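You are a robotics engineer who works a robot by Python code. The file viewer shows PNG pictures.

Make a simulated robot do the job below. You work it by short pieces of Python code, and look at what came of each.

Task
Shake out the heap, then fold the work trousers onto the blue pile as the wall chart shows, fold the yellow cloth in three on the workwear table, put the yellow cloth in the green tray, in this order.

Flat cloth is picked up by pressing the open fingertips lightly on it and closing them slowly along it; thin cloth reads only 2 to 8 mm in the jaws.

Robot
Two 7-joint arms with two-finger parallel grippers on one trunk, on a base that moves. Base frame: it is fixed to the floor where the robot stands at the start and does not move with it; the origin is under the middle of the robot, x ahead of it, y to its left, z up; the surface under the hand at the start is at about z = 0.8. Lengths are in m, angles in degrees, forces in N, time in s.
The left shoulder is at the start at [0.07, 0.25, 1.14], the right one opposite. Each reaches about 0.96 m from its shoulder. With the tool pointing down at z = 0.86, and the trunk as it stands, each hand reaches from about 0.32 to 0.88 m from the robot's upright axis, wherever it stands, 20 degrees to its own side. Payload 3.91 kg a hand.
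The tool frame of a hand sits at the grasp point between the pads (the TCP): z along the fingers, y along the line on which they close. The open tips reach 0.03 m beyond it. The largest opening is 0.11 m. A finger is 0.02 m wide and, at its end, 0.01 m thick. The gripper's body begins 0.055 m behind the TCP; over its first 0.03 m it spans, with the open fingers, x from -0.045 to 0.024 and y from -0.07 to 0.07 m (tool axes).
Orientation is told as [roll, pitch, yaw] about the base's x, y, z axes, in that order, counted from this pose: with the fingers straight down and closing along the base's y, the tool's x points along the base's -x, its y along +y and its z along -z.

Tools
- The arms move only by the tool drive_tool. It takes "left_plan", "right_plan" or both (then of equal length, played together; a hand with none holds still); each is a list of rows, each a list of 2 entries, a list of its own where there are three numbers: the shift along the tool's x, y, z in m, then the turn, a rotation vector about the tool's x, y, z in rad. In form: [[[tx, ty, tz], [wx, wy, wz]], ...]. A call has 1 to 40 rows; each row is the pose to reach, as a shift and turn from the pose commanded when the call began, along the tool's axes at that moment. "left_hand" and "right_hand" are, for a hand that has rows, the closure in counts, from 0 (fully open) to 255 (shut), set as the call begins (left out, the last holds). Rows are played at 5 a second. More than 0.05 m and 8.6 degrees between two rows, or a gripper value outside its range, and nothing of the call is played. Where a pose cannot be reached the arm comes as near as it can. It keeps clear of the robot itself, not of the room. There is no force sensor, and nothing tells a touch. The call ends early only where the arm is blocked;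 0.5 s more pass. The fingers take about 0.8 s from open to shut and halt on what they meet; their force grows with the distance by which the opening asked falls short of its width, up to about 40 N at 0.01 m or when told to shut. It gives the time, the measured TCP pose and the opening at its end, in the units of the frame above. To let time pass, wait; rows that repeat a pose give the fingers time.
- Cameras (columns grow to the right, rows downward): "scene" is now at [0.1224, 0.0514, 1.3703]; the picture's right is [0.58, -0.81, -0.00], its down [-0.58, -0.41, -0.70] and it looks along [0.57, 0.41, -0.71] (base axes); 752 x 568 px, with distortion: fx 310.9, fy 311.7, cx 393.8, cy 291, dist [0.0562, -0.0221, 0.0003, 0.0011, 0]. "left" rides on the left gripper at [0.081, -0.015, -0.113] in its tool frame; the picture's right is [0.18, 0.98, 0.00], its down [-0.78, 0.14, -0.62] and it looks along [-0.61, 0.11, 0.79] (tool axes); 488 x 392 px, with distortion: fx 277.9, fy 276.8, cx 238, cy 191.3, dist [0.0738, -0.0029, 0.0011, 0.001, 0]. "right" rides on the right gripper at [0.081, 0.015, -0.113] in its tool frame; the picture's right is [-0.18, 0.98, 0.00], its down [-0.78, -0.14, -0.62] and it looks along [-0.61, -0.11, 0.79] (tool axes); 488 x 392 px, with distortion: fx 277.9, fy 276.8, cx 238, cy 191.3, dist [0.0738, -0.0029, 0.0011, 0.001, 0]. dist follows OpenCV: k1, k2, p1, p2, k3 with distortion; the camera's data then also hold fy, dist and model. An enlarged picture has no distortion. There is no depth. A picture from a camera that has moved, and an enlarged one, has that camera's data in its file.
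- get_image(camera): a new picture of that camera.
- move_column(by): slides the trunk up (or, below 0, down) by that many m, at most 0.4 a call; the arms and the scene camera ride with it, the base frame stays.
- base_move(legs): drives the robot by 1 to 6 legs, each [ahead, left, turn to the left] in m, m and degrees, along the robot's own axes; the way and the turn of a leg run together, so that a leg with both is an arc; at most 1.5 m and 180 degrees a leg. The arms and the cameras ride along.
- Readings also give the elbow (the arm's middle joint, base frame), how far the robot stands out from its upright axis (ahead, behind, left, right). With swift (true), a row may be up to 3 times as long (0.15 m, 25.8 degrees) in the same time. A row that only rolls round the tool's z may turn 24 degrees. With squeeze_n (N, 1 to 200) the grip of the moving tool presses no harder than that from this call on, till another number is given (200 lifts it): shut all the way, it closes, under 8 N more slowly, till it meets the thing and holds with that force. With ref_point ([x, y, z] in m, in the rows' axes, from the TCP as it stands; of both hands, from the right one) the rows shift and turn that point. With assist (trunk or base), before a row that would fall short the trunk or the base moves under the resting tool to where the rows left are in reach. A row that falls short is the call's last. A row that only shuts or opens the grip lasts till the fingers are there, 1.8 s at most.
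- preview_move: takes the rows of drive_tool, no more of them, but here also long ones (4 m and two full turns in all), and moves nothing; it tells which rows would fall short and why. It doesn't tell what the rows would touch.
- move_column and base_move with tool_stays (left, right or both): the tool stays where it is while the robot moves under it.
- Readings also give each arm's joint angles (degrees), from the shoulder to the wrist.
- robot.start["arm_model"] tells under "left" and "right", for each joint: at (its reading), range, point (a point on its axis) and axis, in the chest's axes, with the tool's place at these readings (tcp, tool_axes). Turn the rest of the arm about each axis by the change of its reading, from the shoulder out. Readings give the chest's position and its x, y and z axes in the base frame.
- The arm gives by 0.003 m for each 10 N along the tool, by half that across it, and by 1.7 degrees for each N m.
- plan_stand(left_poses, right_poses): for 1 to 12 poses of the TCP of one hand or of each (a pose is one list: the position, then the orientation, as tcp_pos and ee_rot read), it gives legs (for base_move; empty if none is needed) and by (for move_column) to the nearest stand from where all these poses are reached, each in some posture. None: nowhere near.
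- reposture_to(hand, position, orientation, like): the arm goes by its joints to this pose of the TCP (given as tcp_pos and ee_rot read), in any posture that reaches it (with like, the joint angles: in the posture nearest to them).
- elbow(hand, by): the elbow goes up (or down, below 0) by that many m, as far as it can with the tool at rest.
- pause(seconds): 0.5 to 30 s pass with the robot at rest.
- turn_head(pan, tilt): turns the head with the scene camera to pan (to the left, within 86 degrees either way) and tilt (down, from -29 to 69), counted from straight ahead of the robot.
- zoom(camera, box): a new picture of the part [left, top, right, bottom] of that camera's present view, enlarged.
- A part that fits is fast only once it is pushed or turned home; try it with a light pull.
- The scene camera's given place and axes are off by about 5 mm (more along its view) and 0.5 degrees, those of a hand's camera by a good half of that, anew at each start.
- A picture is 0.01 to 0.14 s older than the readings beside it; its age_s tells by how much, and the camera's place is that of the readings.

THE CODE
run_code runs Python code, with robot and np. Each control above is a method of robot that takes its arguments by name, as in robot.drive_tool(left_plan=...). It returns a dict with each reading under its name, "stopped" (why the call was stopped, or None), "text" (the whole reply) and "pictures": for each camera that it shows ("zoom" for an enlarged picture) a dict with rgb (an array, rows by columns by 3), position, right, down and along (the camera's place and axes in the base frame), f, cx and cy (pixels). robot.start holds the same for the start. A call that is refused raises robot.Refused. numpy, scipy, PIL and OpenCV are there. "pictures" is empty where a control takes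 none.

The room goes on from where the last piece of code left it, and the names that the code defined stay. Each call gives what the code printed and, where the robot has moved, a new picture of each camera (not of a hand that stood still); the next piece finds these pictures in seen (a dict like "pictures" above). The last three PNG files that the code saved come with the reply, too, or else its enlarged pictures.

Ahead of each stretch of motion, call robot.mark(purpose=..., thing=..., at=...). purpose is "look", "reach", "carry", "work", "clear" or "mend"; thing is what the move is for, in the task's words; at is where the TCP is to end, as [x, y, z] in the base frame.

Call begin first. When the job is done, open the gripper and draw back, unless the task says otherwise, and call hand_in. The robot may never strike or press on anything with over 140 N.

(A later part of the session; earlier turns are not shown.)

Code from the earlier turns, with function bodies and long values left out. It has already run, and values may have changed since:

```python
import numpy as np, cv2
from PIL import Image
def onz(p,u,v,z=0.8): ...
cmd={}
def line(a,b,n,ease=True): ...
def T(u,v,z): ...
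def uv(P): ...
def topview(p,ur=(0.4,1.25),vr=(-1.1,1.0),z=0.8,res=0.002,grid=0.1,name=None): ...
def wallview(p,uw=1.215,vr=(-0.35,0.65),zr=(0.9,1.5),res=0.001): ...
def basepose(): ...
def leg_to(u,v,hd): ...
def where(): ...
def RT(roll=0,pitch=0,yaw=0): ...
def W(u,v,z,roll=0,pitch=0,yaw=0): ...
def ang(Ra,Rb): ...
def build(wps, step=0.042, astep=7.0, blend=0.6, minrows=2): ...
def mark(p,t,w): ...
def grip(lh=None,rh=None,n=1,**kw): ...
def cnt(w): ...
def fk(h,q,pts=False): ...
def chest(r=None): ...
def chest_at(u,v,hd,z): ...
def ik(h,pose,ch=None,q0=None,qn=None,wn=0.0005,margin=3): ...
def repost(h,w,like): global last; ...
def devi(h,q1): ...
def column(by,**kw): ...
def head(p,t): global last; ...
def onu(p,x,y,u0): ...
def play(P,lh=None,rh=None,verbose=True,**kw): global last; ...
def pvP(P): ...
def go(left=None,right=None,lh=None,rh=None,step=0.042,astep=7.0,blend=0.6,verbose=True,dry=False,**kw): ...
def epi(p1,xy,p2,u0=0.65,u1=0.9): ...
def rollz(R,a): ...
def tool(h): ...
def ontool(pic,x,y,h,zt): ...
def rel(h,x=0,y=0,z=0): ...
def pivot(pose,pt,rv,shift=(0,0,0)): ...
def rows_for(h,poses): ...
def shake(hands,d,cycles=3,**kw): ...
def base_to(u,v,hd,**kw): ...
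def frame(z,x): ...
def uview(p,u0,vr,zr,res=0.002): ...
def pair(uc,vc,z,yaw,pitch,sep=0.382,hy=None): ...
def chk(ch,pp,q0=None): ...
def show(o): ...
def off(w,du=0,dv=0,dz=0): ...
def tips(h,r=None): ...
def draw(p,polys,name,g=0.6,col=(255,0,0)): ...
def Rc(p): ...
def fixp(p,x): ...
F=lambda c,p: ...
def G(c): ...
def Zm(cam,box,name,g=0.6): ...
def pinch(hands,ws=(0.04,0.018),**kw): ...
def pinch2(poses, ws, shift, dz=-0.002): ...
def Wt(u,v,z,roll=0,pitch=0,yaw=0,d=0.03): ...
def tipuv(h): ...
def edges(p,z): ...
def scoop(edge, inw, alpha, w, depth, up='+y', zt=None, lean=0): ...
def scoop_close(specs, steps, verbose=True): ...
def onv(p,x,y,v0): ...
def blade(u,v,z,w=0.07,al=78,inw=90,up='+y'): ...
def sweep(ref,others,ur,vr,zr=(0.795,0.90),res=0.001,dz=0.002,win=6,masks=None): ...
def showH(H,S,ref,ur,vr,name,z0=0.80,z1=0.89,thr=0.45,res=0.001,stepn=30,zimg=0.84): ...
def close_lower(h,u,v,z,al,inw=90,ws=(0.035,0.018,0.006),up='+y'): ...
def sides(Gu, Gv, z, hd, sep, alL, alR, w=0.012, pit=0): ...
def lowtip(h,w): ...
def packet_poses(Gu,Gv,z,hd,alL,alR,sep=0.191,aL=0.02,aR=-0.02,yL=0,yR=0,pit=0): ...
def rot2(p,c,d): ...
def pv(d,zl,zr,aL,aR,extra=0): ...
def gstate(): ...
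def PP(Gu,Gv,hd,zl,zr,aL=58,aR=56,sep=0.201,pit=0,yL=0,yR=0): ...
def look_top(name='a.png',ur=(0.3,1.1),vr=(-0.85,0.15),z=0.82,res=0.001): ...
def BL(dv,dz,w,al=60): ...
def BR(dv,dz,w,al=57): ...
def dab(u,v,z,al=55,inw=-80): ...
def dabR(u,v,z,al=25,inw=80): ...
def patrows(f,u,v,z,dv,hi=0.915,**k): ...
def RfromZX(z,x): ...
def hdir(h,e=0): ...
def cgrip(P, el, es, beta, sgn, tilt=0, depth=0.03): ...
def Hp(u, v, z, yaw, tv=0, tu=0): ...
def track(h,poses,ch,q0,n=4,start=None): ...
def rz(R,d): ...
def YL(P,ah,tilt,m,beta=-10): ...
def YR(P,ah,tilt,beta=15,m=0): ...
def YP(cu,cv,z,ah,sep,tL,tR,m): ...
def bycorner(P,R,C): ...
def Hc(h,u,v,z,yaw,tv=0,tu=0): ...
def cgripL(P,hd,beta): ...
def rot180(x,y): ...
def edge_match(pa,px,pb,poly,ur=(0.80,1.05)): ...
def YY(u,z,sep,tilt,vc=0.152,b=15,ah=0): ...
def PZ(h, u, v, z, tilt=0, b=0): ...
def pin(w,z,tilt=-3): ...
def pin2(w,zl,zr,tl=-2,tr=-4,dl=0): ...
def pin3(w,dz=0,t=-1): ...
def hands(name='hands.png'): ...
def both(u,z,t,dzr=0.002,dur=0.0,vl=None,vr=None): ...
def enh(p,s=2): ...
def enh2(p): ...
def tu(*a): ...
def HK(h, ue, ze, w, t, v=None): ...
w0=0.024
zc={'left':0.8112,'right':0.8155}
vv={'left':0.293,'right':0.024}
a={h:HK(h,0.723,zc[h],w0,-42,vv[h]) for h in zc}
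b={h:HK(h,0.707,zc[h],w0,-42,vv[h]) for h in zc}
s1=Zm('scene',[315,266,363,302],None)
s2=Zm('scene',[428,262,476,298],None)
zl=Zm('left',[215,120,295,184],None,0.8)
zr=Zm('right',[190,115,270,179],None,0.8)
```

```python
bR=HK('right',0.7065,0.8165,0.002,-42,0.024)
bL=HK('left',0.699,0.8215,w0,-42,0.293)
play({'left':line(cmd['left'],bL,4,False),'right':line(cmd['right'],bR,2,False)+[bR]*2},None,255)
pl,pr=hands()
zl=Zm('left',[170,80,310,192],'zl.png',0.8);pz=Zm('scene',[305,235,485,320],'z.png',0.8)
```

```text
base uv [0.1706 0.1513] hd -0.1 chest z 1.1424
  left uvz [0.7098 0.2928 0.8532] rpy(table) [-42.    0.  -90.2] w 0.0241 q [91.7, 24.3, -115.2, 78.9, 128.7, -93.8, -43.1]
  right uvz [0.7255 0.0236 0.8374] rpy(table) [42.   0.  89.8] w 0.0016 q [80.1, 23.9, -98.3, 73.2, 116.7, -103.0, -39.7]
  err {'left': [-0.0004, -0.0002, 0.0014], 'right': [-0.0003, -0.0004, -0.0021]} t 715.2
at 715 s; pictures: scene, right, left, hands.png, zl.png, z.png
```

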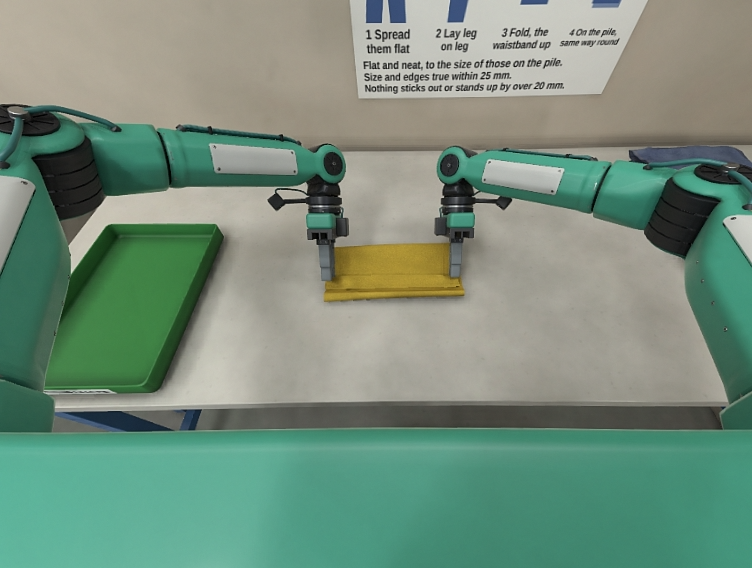

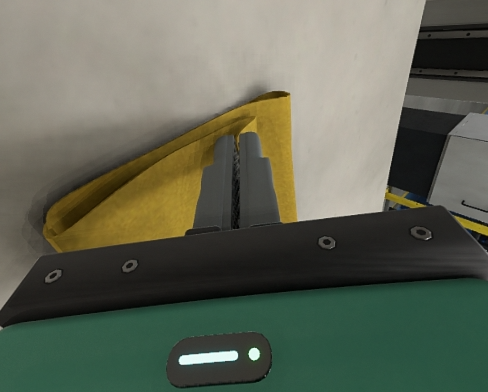

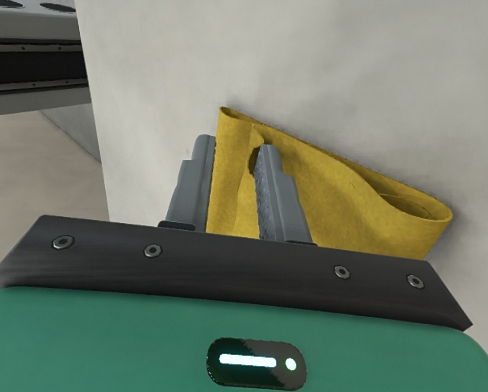

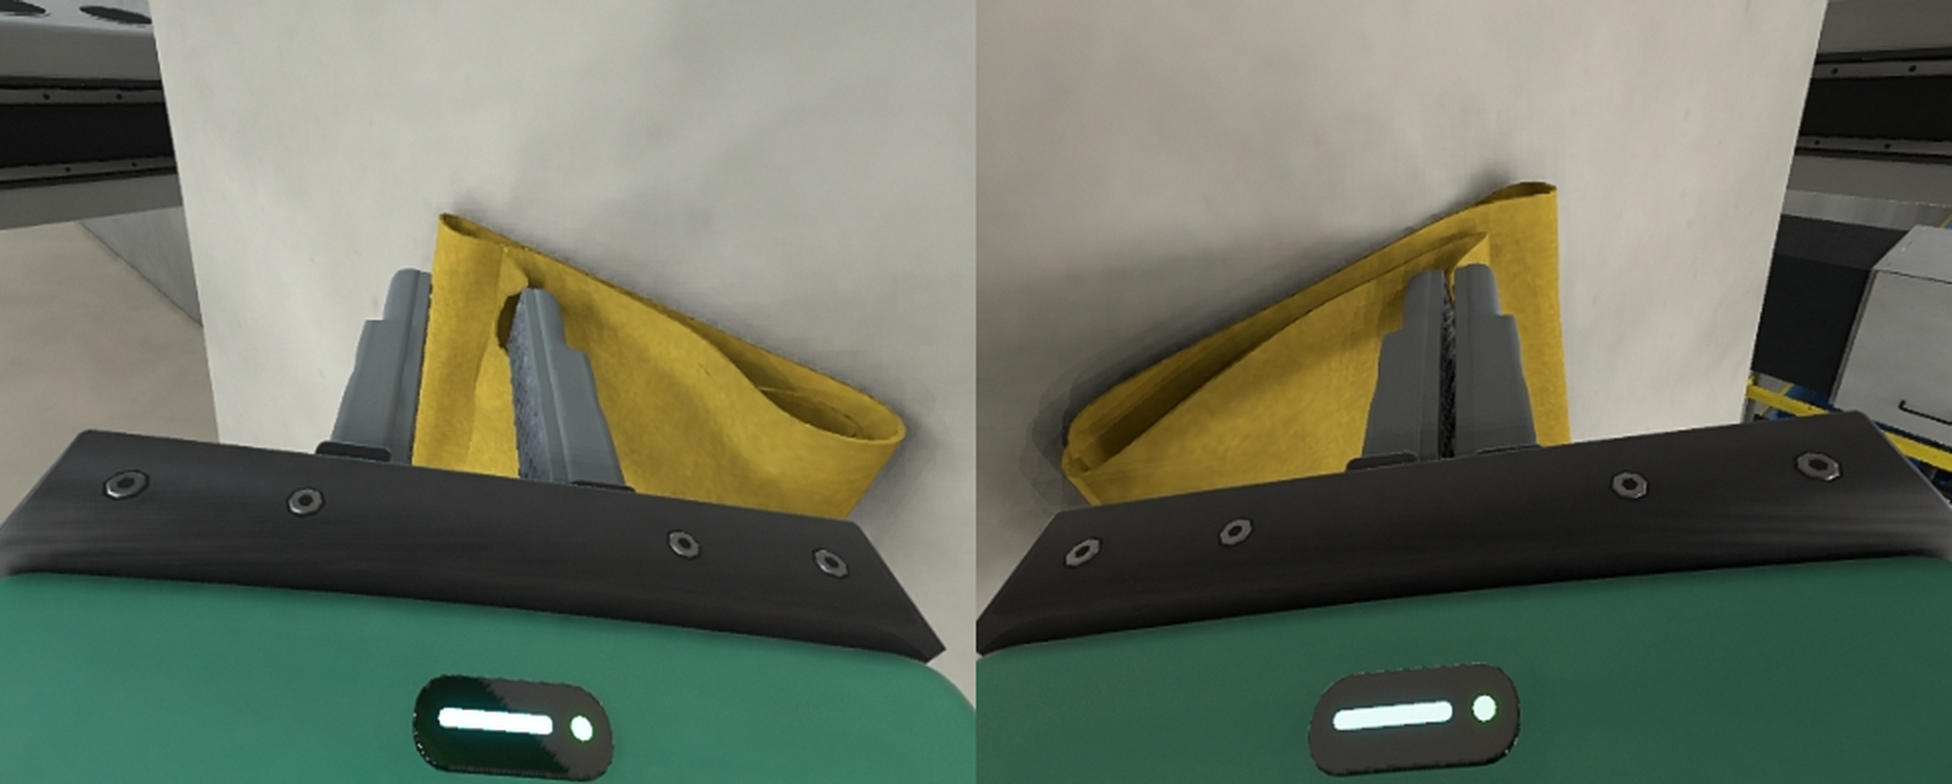

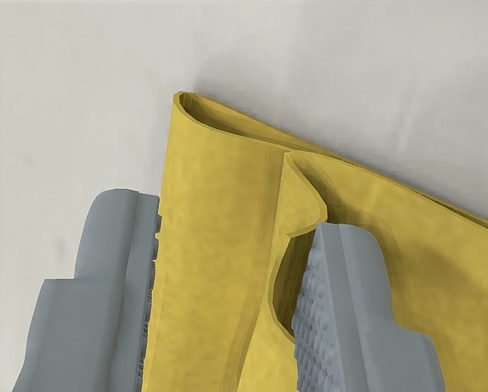

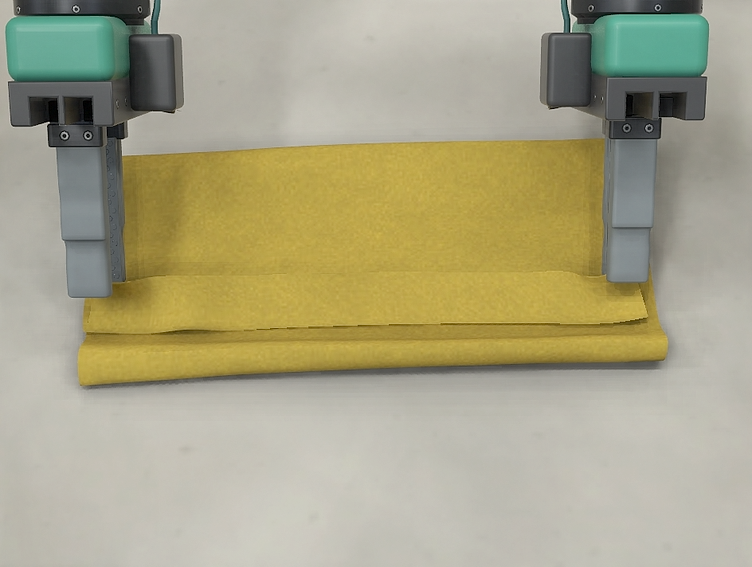

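```python
r1=HK('right',0.703,0.830,0.002,-36,0.023); r2=HK('right',0.695,0.842,0.002,-28,0.022)
l1=HK('left',0.693,0.8255,w0,-42,0.293); l2=HK('left',0.686,0.828,w0,-42,0.293)
mark('mend','yellow cloth',r2)
play({'left':line(cmd['left'],l1,2,False)+line(l1,l2,3,False),'right':line(cmd['right'],r1,2,False)+line(r1,r2,3,False)})
pl,pr=hands()
zl=Zm('left',[170,80,310,192],'zl.png',0.8);pz=Zm('scene',[305,235,485,320],'z.png',0.8)
```

```text
base uv [0.1706 0.1513] hd -0.1 chest z 1.1438
  left uvz [0.6965 0.2929 0.8595] rpy(table) [-42.    0.1 -90.2] w 0.0241 q [92.3, 25.6, -115.0, 82.3, 128.7, -93.0, -41.2]
  right uvz [0.7071 0.0193 0.8682] rpy(table) [28.1  0.  89.9] w 0.0016 q [84.7, 30.4, -97.9, 89.1, 109.4, -94.1, -31.8]
  err {'left': [-0.0006, -0.0001, 0.0012], 'right': [-0.0011, -0.0027, -0.0008]} t 716.7
at 717 s; pictures: scene, right, left, hands.png, zl.png, z.png
```

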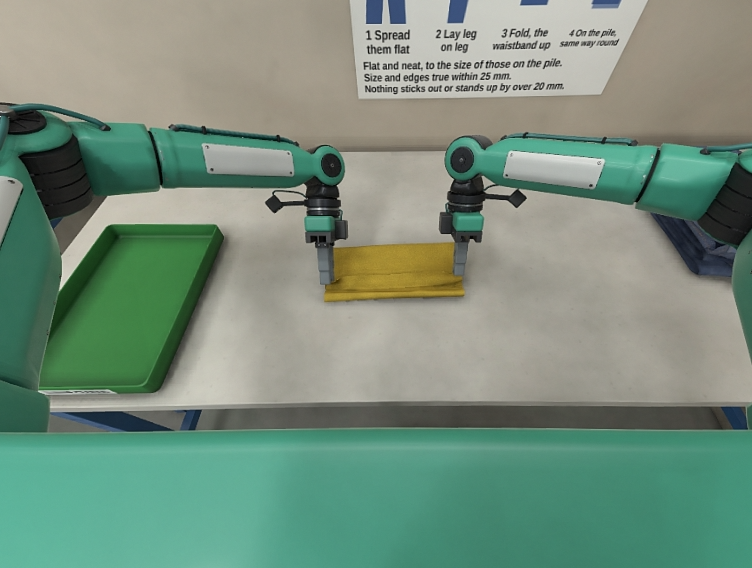

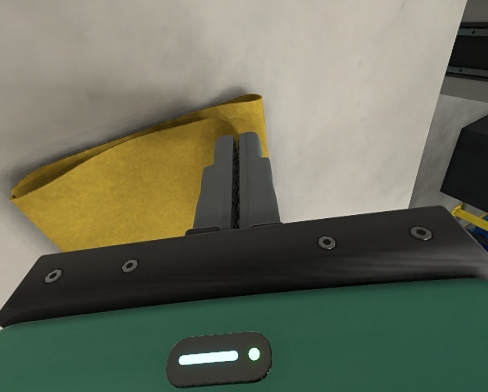

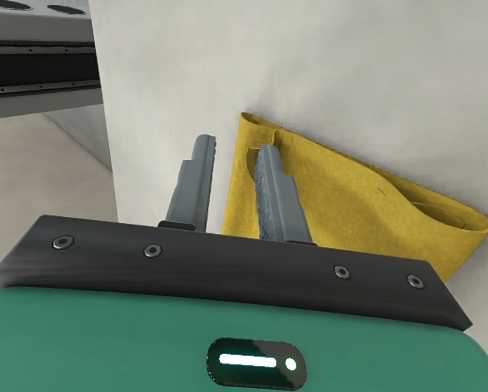

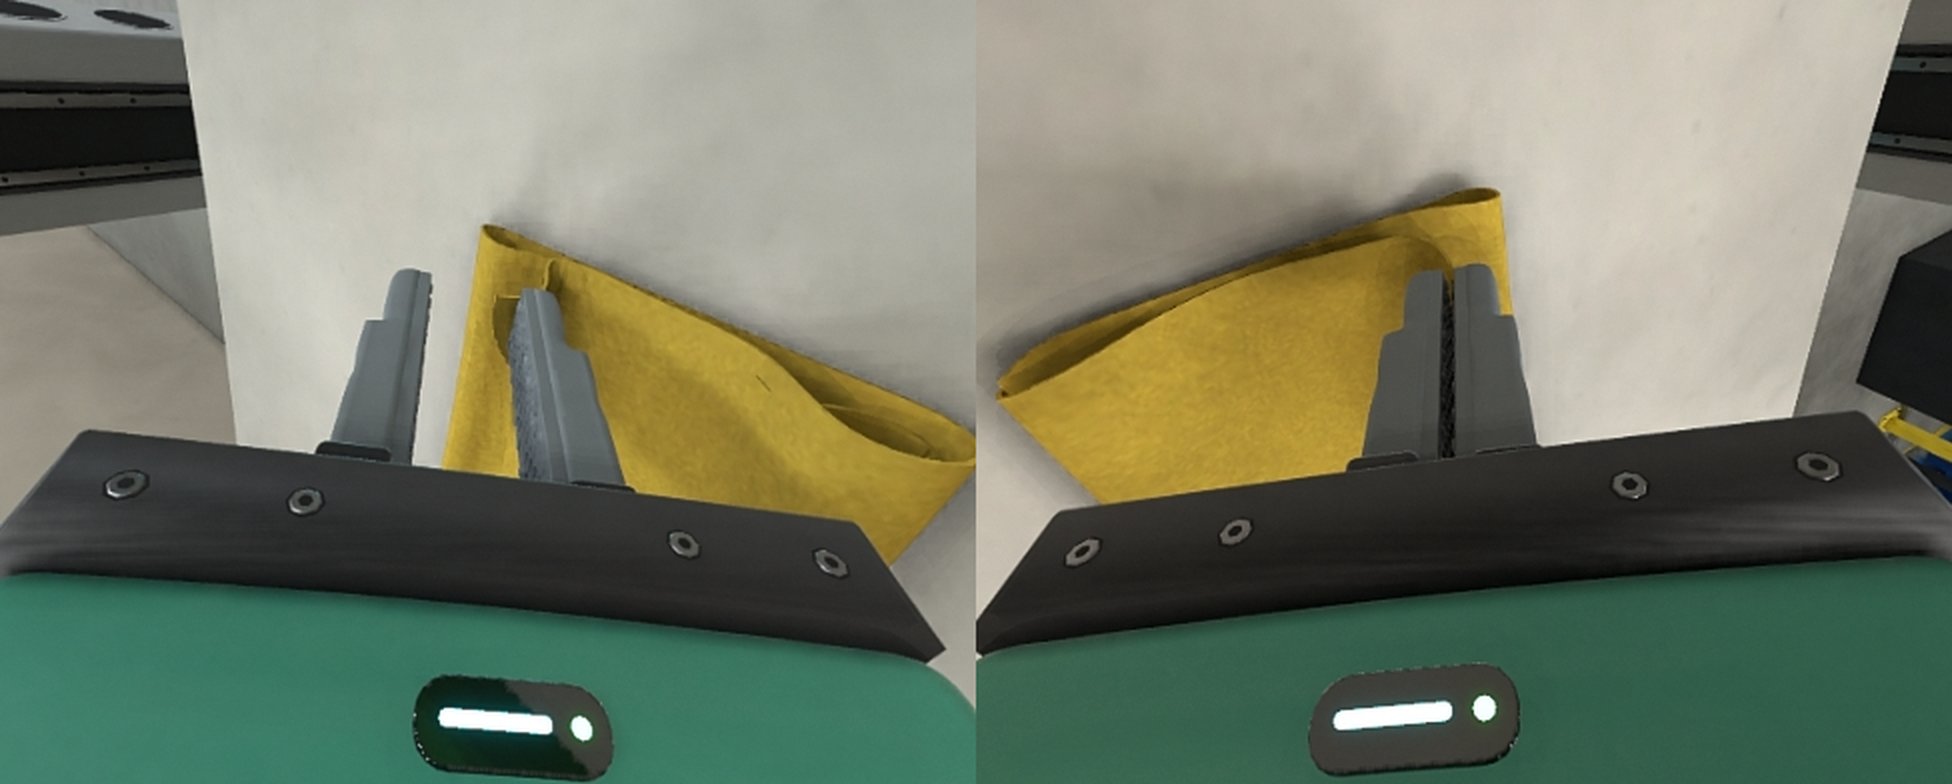

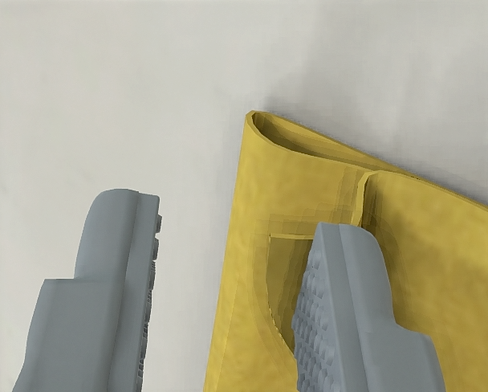

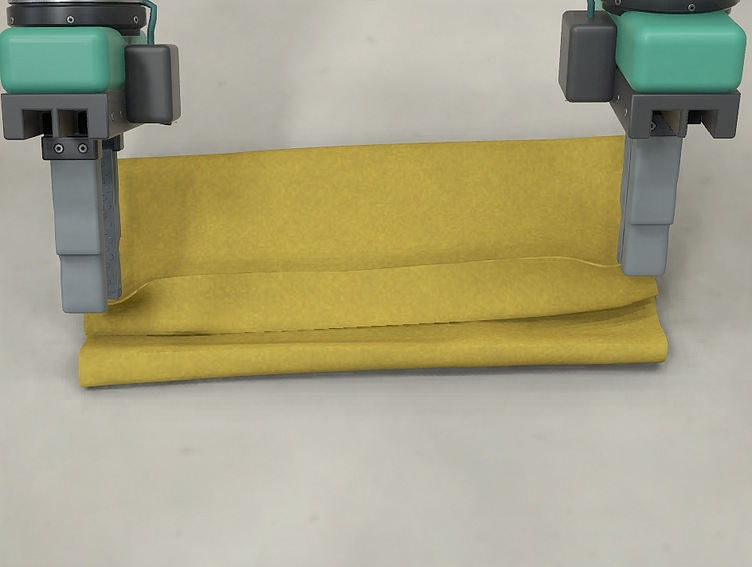

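```python
for v in (0.296,0.300,0.304):
    print(v,[np.round(onv(zl,x,y,v),4)[[0,2]].tolist() for x,y in ((270,236),(315,238),(362,215),(370,175),(320,224),(158,197))])
s1=Zm('scene',[315,266,363,302],None)
Image.fromarray(enh2(s1)).save('b.png')
z2=Zm('left',[225,110,305,174],None,0.8)
Image.fromarray(z2['rgb']).resize((976,784),Image.LANCZOS).save('a.png')
```

```text
0.296 [[0.6817, 0.8341], [0.6863, 0.8276], [0.6857, 0.8131], [0.6767, 0.7979], [0.6837, 0.8229], [0.6626, 0.8413]]
0.3 [[0.6859, 0.8403], [0.6902, 0.8341], [0.6897, 0.8204], [0.6812, 0.806], [0.6878, 0.8297], [0.6678, 0.8471]]
0.304 [[0.6901, 0.8465], [0.6942, 0.8407], [0.6937, 0.8277], [0.6856, 0.8141], [0.6919, 0.8364], [0.673, 0.8529]]
at 717 s; pictures: b.png, a.png
```

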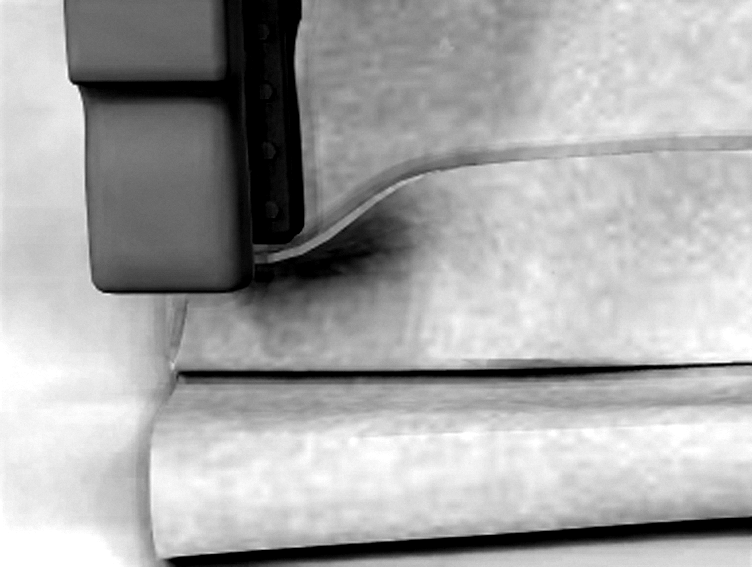

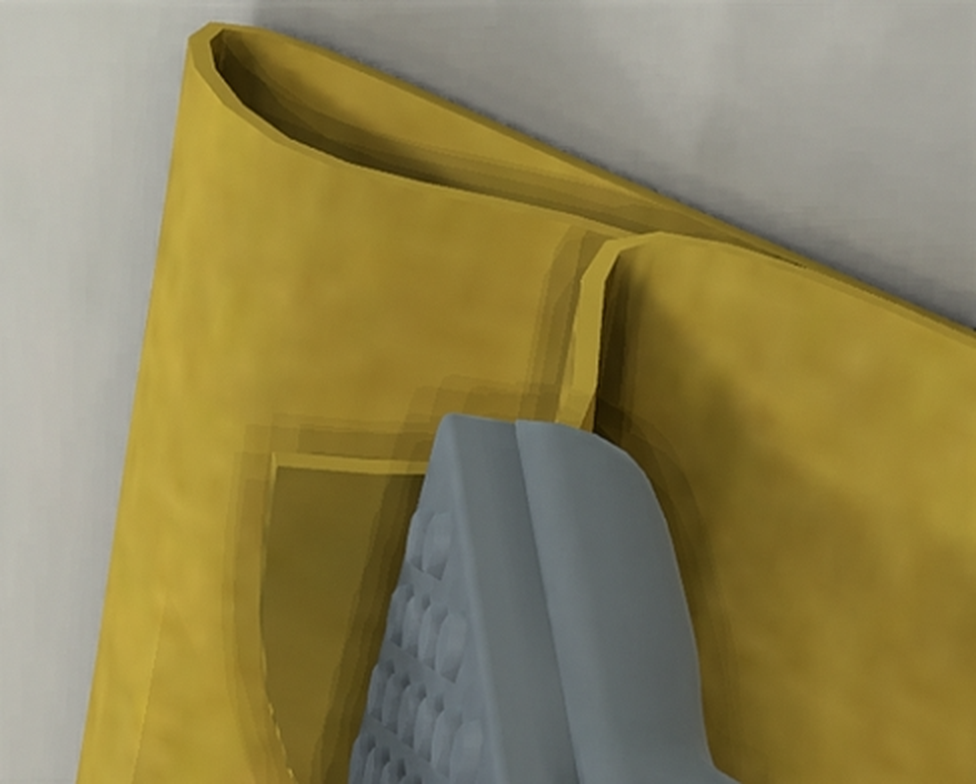

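```python
l3=HK('left',0.690,0.826,w0,-22,0.291); l4=HK('left',0.691,0.8185,w0,-4,0.290)
mark('mend','yellow cloth',l4)
play({'left':line(cmd['left'],l3,3,False)+line(l3,l4,4,False)})
pl=G('left')
zl=Zm('left',[170,80,310,192],'zl.png',0.8);s1=Zm('scene',[315,262,375,307],'z.png',0.8)
```

```text
base uv [0.1706 0.1513] hd -0.1 chest z 1.1408
  left uvz [0.6811 0.2901 0.8506] rpy(table) [ -4.1   0.1 -90. ] w 0.0241 q [102.3, 32.5, -120.8, 109.9, 96.1, -65.3, -17.6]
  right uvz [0.7079 0.0221 0.8677] rpy(table) [28.  -0.1 89.8] w 0.0016 q [84.9, 30.5, -97.8, 89.5, 109.4, -94.1, -31.6]
  err {'left': [-0.0, 0.0001, 0.0013]} t 718.7
at 719 s; pictures: scene, left, zl.png, z.png
```

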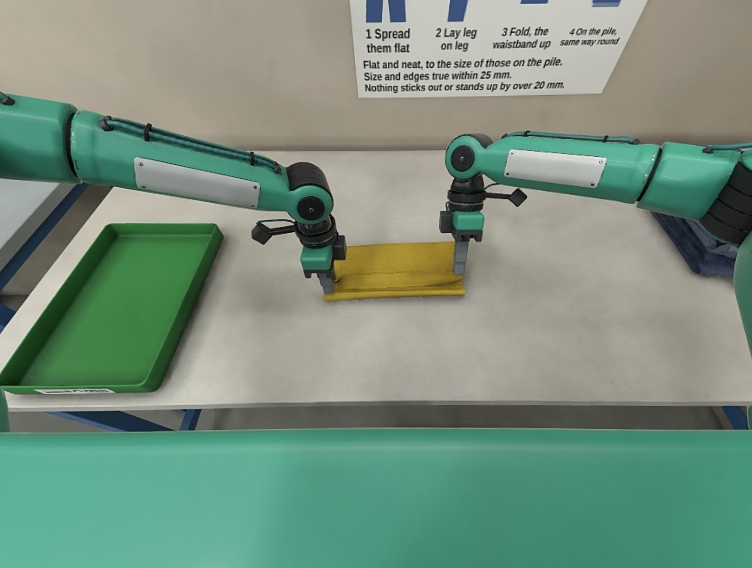

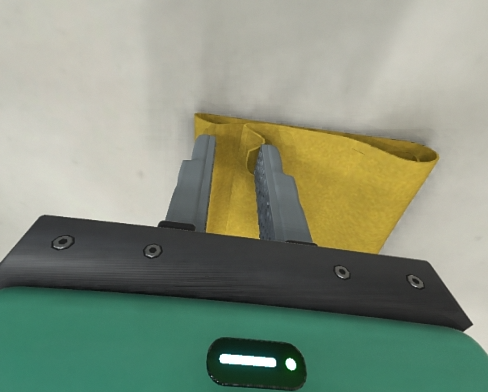

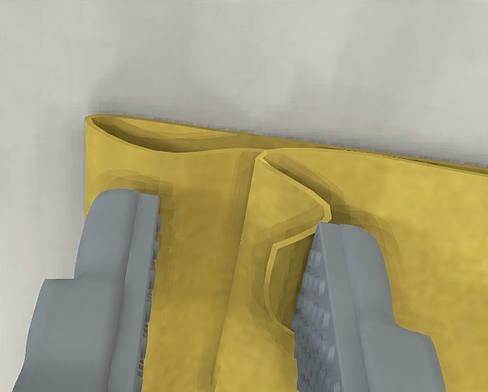

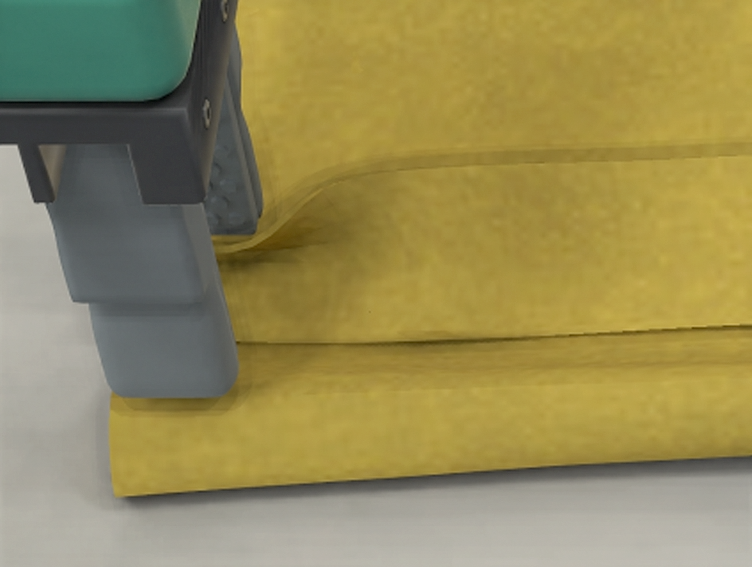

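```python
l5=HK('left',0.688,0.8168,0.002,-4,0.290)
play({'left':line(cmd['left'],l5,2,False)+[l5]*2},255)
pl=G('left')
zl=Zm('left',[170,80,310,192],'zl.png',0.8)
```

```text
base uv [0.1706 0.1513] hd -0.1 chest z 1.139
  left uvz [0.6886 0.2906 0.8483] rpy(table) [ -4.2   0.  -90.1] w 0.0016 q [102.5, 31.9, -121.4, 108.3, 97.1, -64.8, -19.0]
  right uvz [0.7082 0.0221 0.8677] rpy(table) [28.  -0.1 89.8] w 0.0016 q [85.1, 30.5, -97.7, 89.6, 109.5, -94.2, -31.5]
  err {'left': [-0.0005, 0.0006, 0.0015]} t 719.6
at 720 s; pictures: scene, left, zl.png
```

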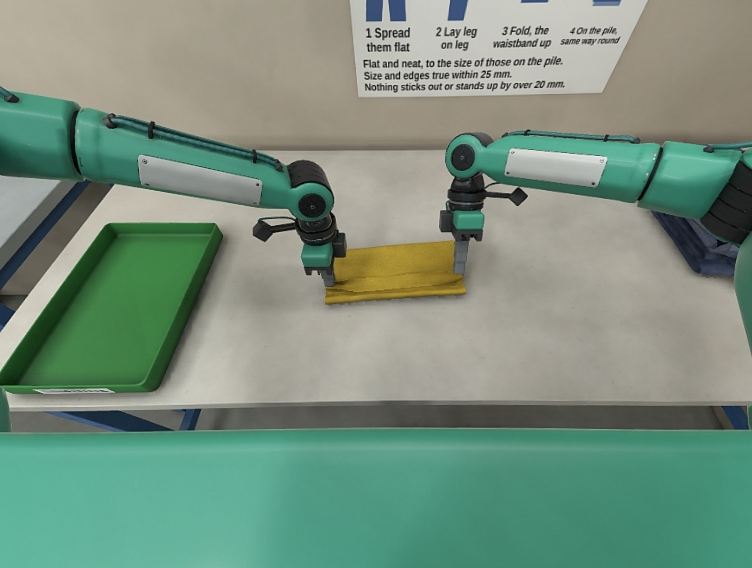

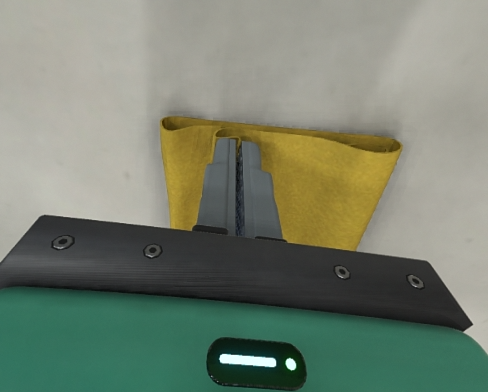

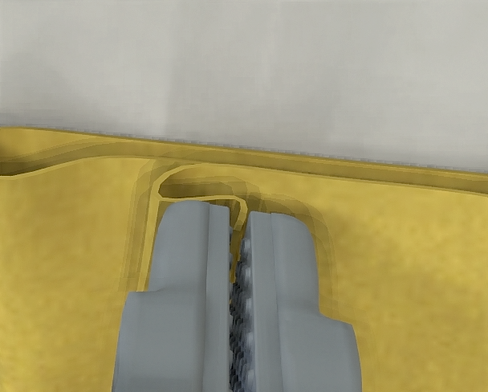

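```python
m1={'left':PZ('left',0.684,0.292,0.838,0),'right':PZ('right',0.697,0.022,0.850,-14)}
m2={'left':PZ('left',0.676,0.296,0.856,6),'right':PZ('right',0.696,0.019,0.859,2)}
mark('mend','yellow cloth',m2['right'])
play({h:line(cmd[h],m1[h],3,False)+line(m1[h],m2[h],3,False)+[m2[h]] for h in m1})
pl,pr=hands()
pz=Zm('scene',[305,215,485,320],'z.png',0.8)
```

```text
base uv [0.1706 0.1513] hd -0.1 chest z 1.1393
  left uvz [0.6723 0.2958 0.8862] rpy(table) [  5.8   0.  -90.2] w 0.0016 q [108.2, 35.4, -121.6, 118.7, 87.1, -63.8, -8.9]
  right uvz [0.696  0.018  0.8872] rpy(table) [-2.  -0.1 89.6] w 0.0013 q [90.9, 38.0, -100.4, 112.0, 84.7, -79.9, -15.3]
  err {'left': [-0.0006, -0.0002, 0.0004], 'right': [0.0011, -0.001, -0.0018]} t 721.4
at 722 s; pictures: scene, right, left, hands.png, z.png
```

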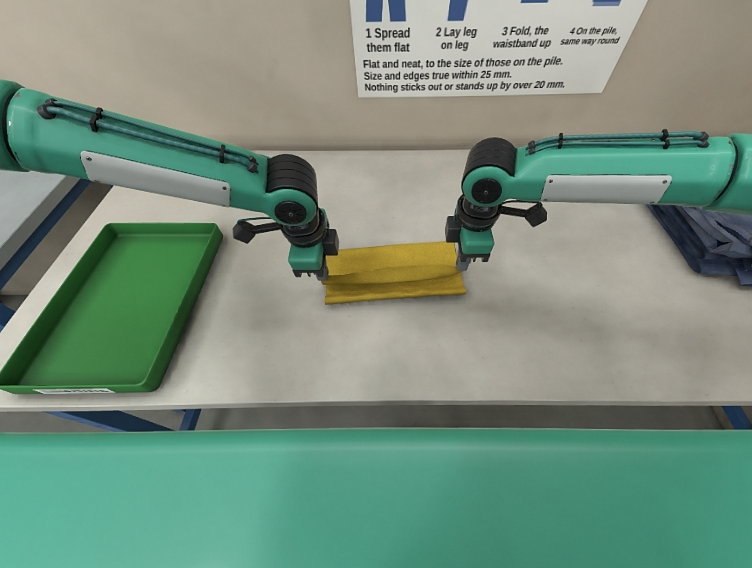

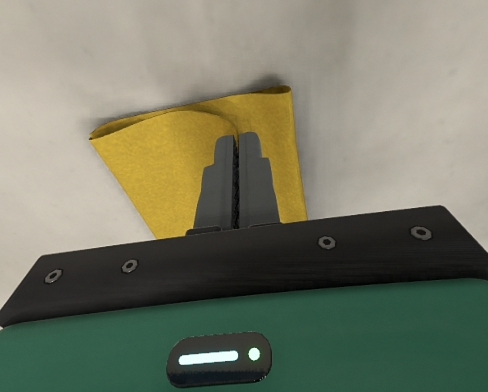

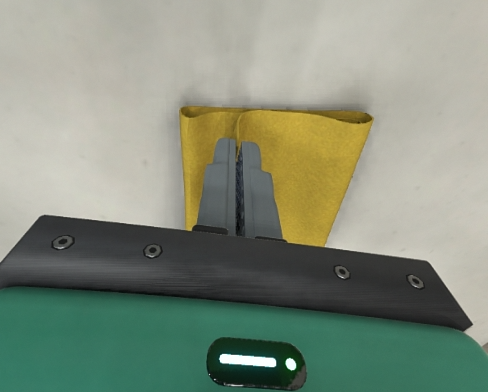

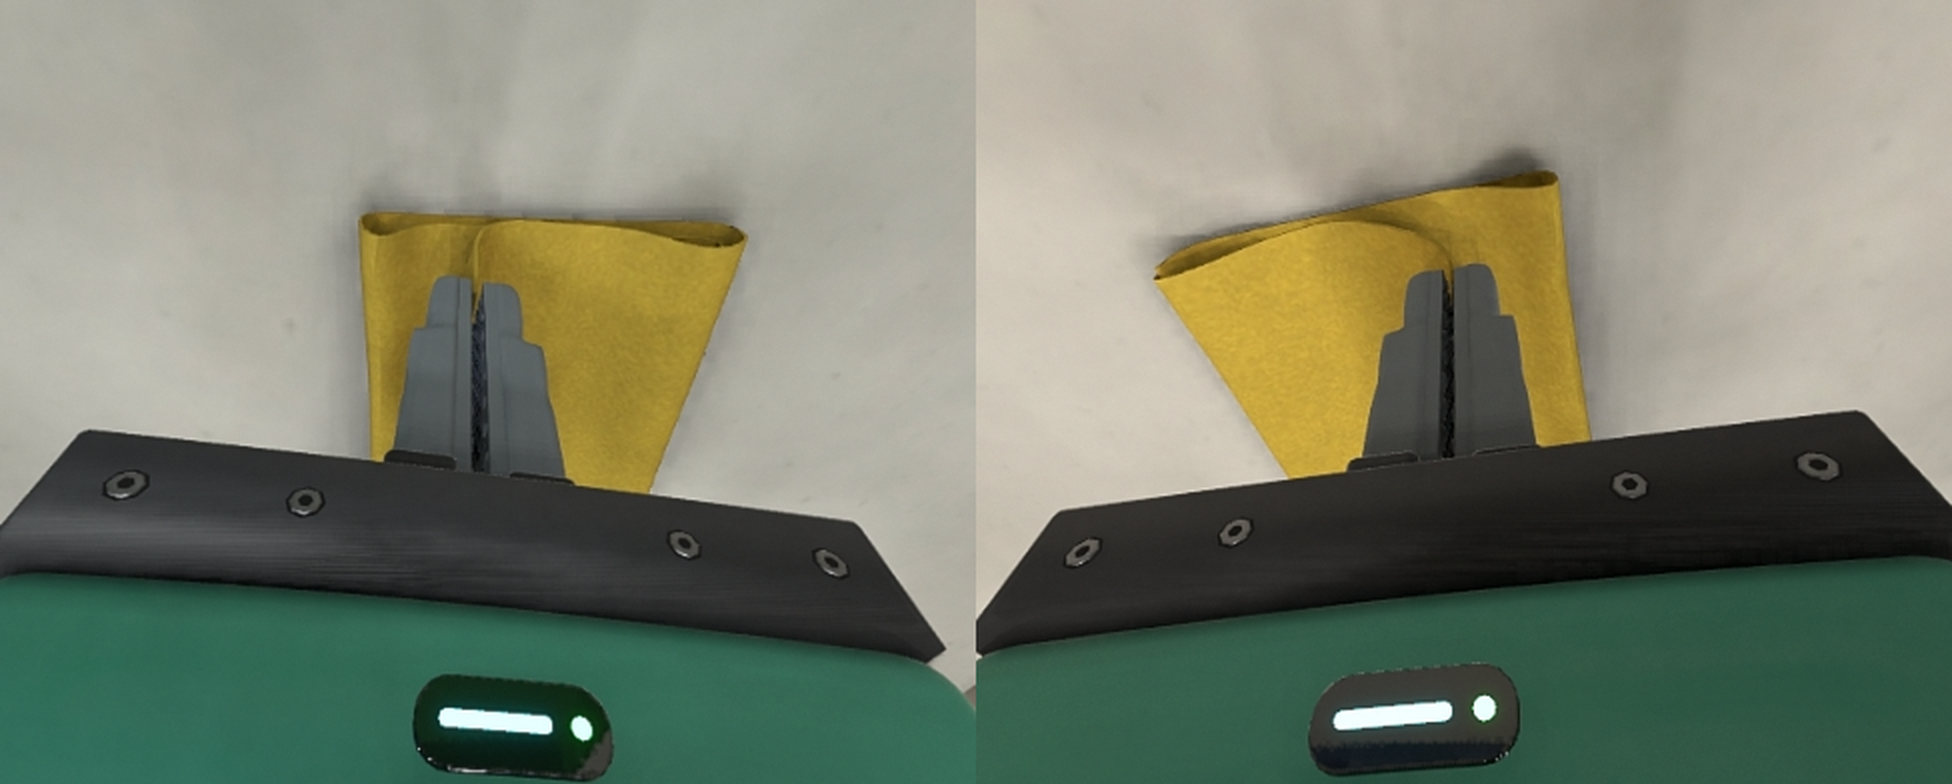

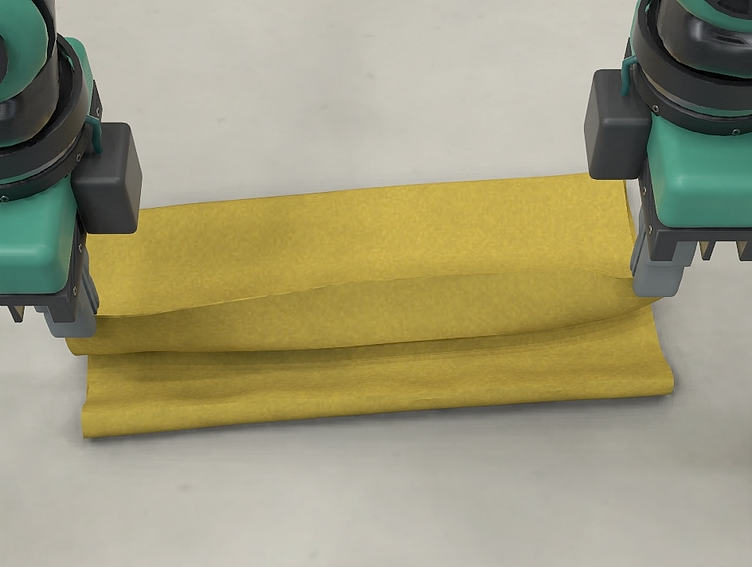

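```python
for x,y in((83,437),(674,392),(145,210),(626,173)): print('  scene',(x,y),uv(onz(pz,x,y,0.808)).round(4))
for z in (0.808,):
    print(z,'L near',uv(onz(pl,180,108,z)).round(4),'L far',uv(onz(pl,373.5,118,z)).round(4))
    print(z,'R near',uv(onz(pr,291,89,z)).round(4),'R far',uv(onz(pr,89,138,z)).round(4))
print(uv(onz(pz,400,276,0.85)),uv(onz(pz,400,344,0.82)))
```

```text
scene (83, 437) [0.6398 0.297  0.808 ]
  scene (674, 392) [0.6645 0.0021 0.808 ]
  scene (145, 210) [0.7895 0.2804 0.808 ]
  scene (626, 173) [0.8155 0.0087 0.808 ]
0.808 L near [0.6415 0.298  0.808 ] L far [0.784  0.3085 0.808 ]
0.808 R near [0.6601 0.0059 0.808 ] R far [0.8137 0.0179 0.808 ]
[0.7065 0.1401 0.85  ] [0.6868 0.14   0.82  ]
at 722 s; pictures: none, as the robot has not moved
```

```python
m3={'left':PZ('left',0.657,0.2955,0.848,20),'right':PZ('right',0.679,0.016,0.851,18)}
m4={'left':PZ('left',0.643,0.2945,0.833,30),'right':PZ('right',0.667,0.0145,0.836,30)}
mark('mend','yellow cloth',m4['right'])
play({h:line(cmd[h],m3[h],3,False)+line(m3[h],m4[h],3,False)+[m4[h]] for h in m3})
pl,pr=hands()
pz=Zm('scene',[305,215,485,330],'z.png',0.8)
```

```text
base uv [0.1706 0.1513] hd -0.1 chest z 1.1433
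  left uvz [0.6271 0.2943 0.8607] rpy(table) [ 30.1   0.  -90.2] w 0.0016 q [103.4, 33.9, -127.8, 135.4, 44.1, -70.6, 24.7]
  right uvz [0.651 0.014 0.86 ] rpy(table) [-30.    0.   89.8] w 0.0013 q [86.0, 41.1, -107.9, 131.6, 43.2, -80.2, 9.1]
  err {'left': [-0.0009, -0.0002, 0.0017], 'right': [-0.001, -0.0005, -0.002]} t 723.3
at 723 s; pictures: scene, right, left, hands.png, z.png
```

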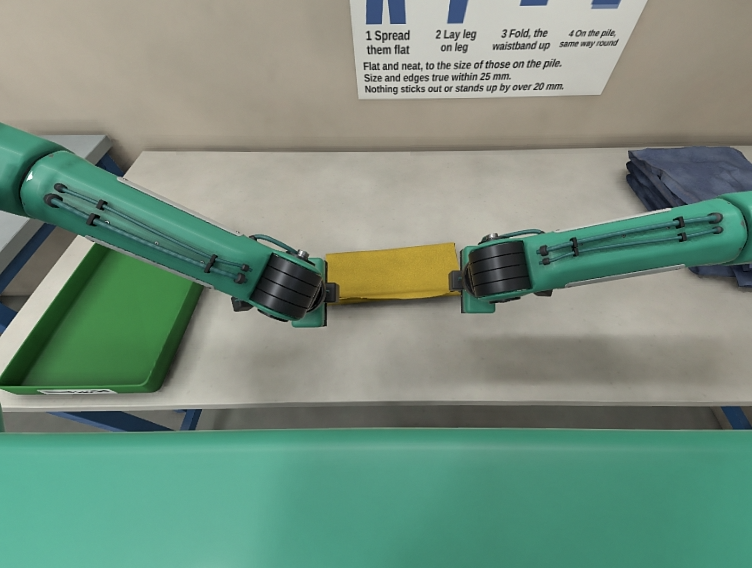

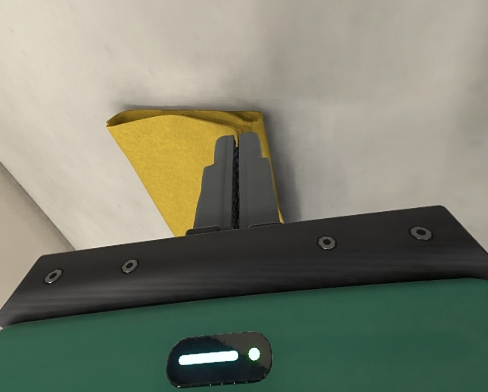

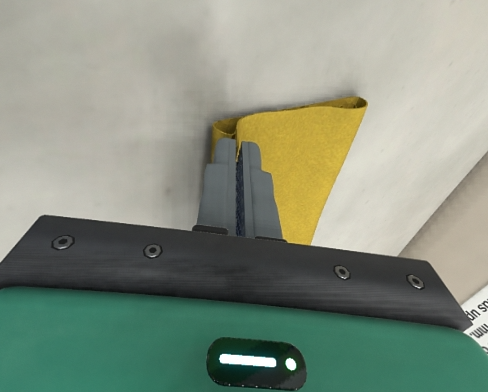

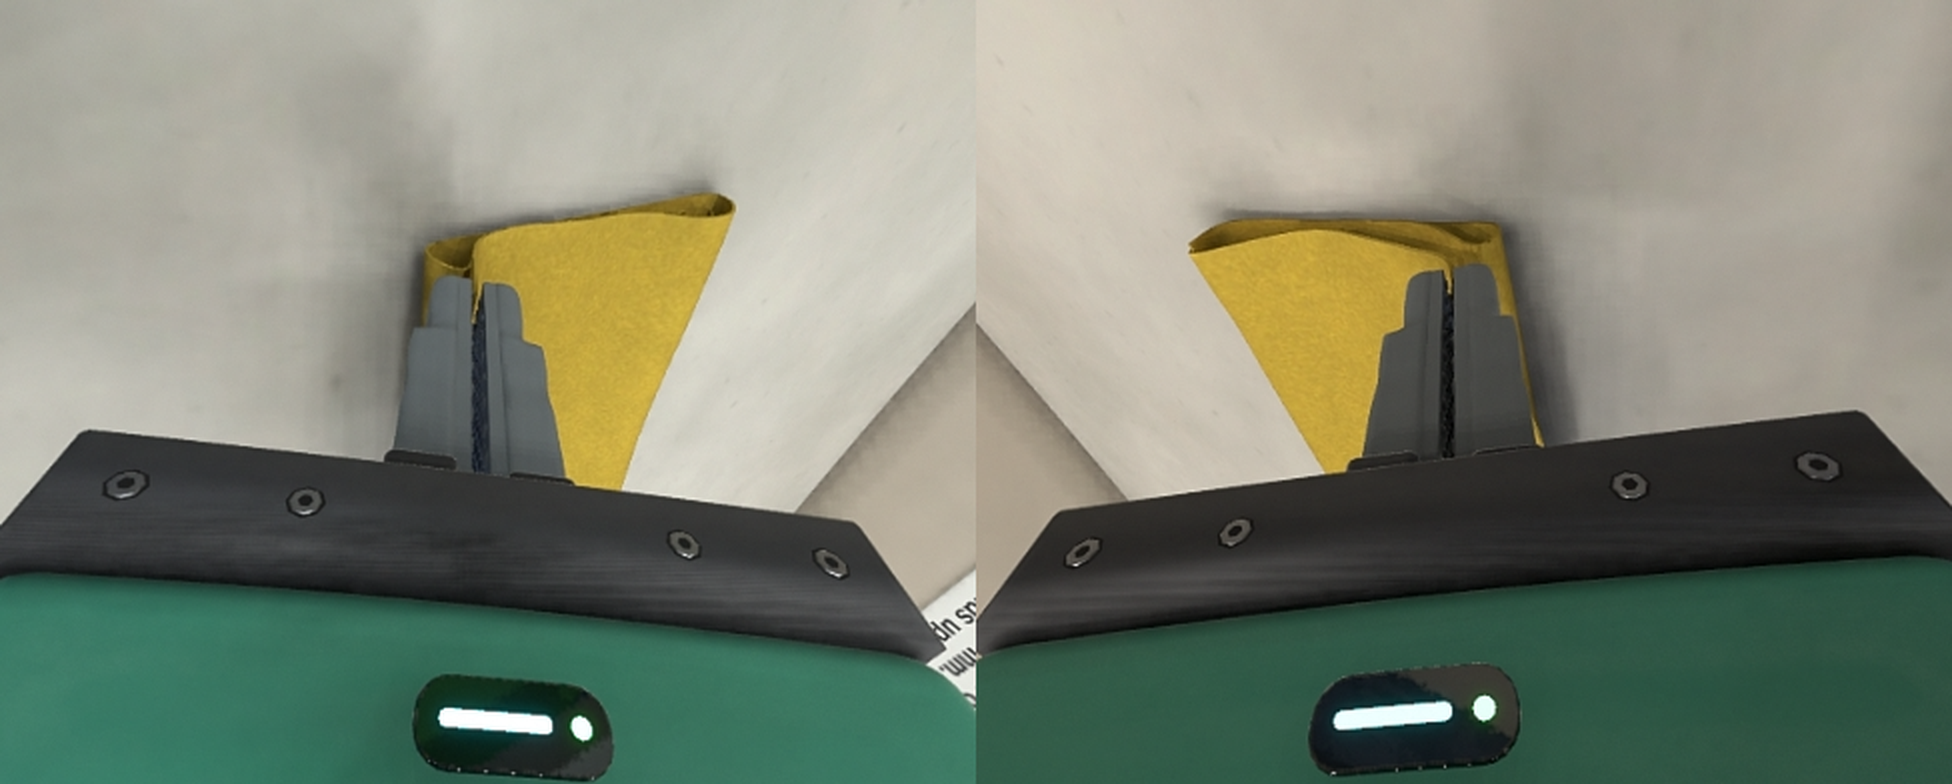

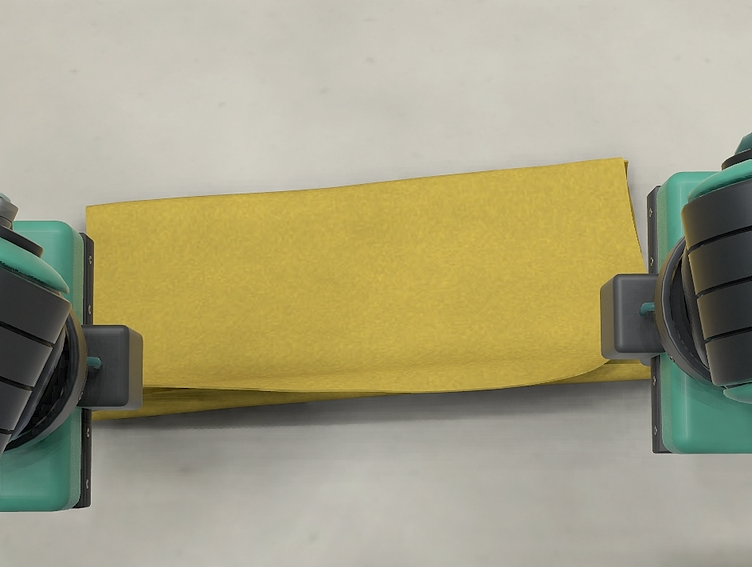

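```python
for x,y in((95,419),(645,379),(86,207),(622,158),(400,392)): print('  scene',(x,y),uv(onz(pz,x,y,0.808)).round(4))
for z in (0.808,):
    print(z,'L near',uv(onz(pl,212,124,z)).round(4),'L far',uv(onz(pl,367.5,102,z)).round(4))
    print(z,'R near',uv(onz(pr,262,113,z)).round(4),'R far',uv(onz(pr,107,124,z)).round(4))
print(uv(onz(pz,400,392,0.822)))
zl=Zm('left',[300,75,380,139],'zl.png',0.8);zr=Zm('right',[95,85,175,149],'zr.png',0.8)
```

```text
scene (95, 419) [0.6403 0.2919 0.808 ]
  scene (645, 379) [0.6622 0.0162 0.808 ]
  scene (86, 207) [0.7798 0.313  0.808 ]
  scene (622, 158) [0.8145 0.0103 0.808 ]
  scene (400, 392) [0.6552 0.1402 0.808 ]
0.808 L near [0.6391 0.2981 0.808 ] L far [0.7864 0.3065 0.808 ]
0.808 R near [0.6623 0.0012 0.808 ] R far [0.8252 0.0213 0.808 ]
[0.646  0.1406 0.822 ]
at 723 s; pictures: zl.png, zr.png
```

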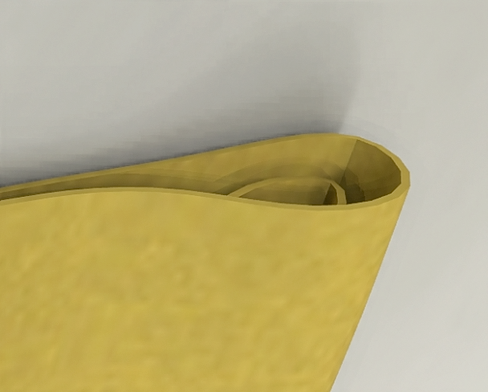

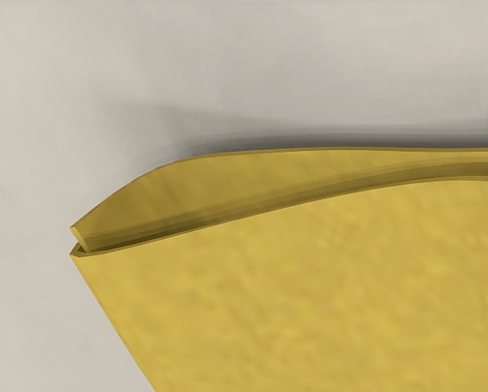

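```python
def pairS(u,z,t,du=0.020):
    s=(u-0.643)*0.075
    return {'left':PZ('left',u,0.2945+s,z,t),'right':PZ('right',u+du,0.0155+s,z+0.003,t)}
ups=[pairS(0.675,0.872,22,0.022),pairS(0.73,0.908,12),pairS(0.797,0.922,2)]
mark('mend','yellow cloth',ups[-1]['right'])
go(left=[p['left'] for p in ups],right=[p['right'] for p in ups],step=0.025,astep=5)
pl,pr=hands()
pz=Zm('scene',[305,200,485,320],'z.png',0.8)
```

```text
base uv [0.1705 0.1512] hd -0.1 chest z 1.1435
  left uvz [0.7961 0.3065 0.9544] rpy(table) [  1.8  -0.3 -90.2] w 0.0016 q [109.6, 30.9, -117.6, 94.1, 104.7, -71.1, -33.0]
  right uvz [0.8149 0.0268 0.953 ] rpy(table) [-2.   0.  89.9] w 0.0013 q [95.0, 29.8, -96.9, 88.9, 92.5, -84.5, -31.3]
  err {'left': [0.0001, 0.0004, 0.0024], 'right': [-0.001, -0.0002, -0.002]} t 725.6
at 726 s; pictures: scene, right, left, hands.png, z.png
```

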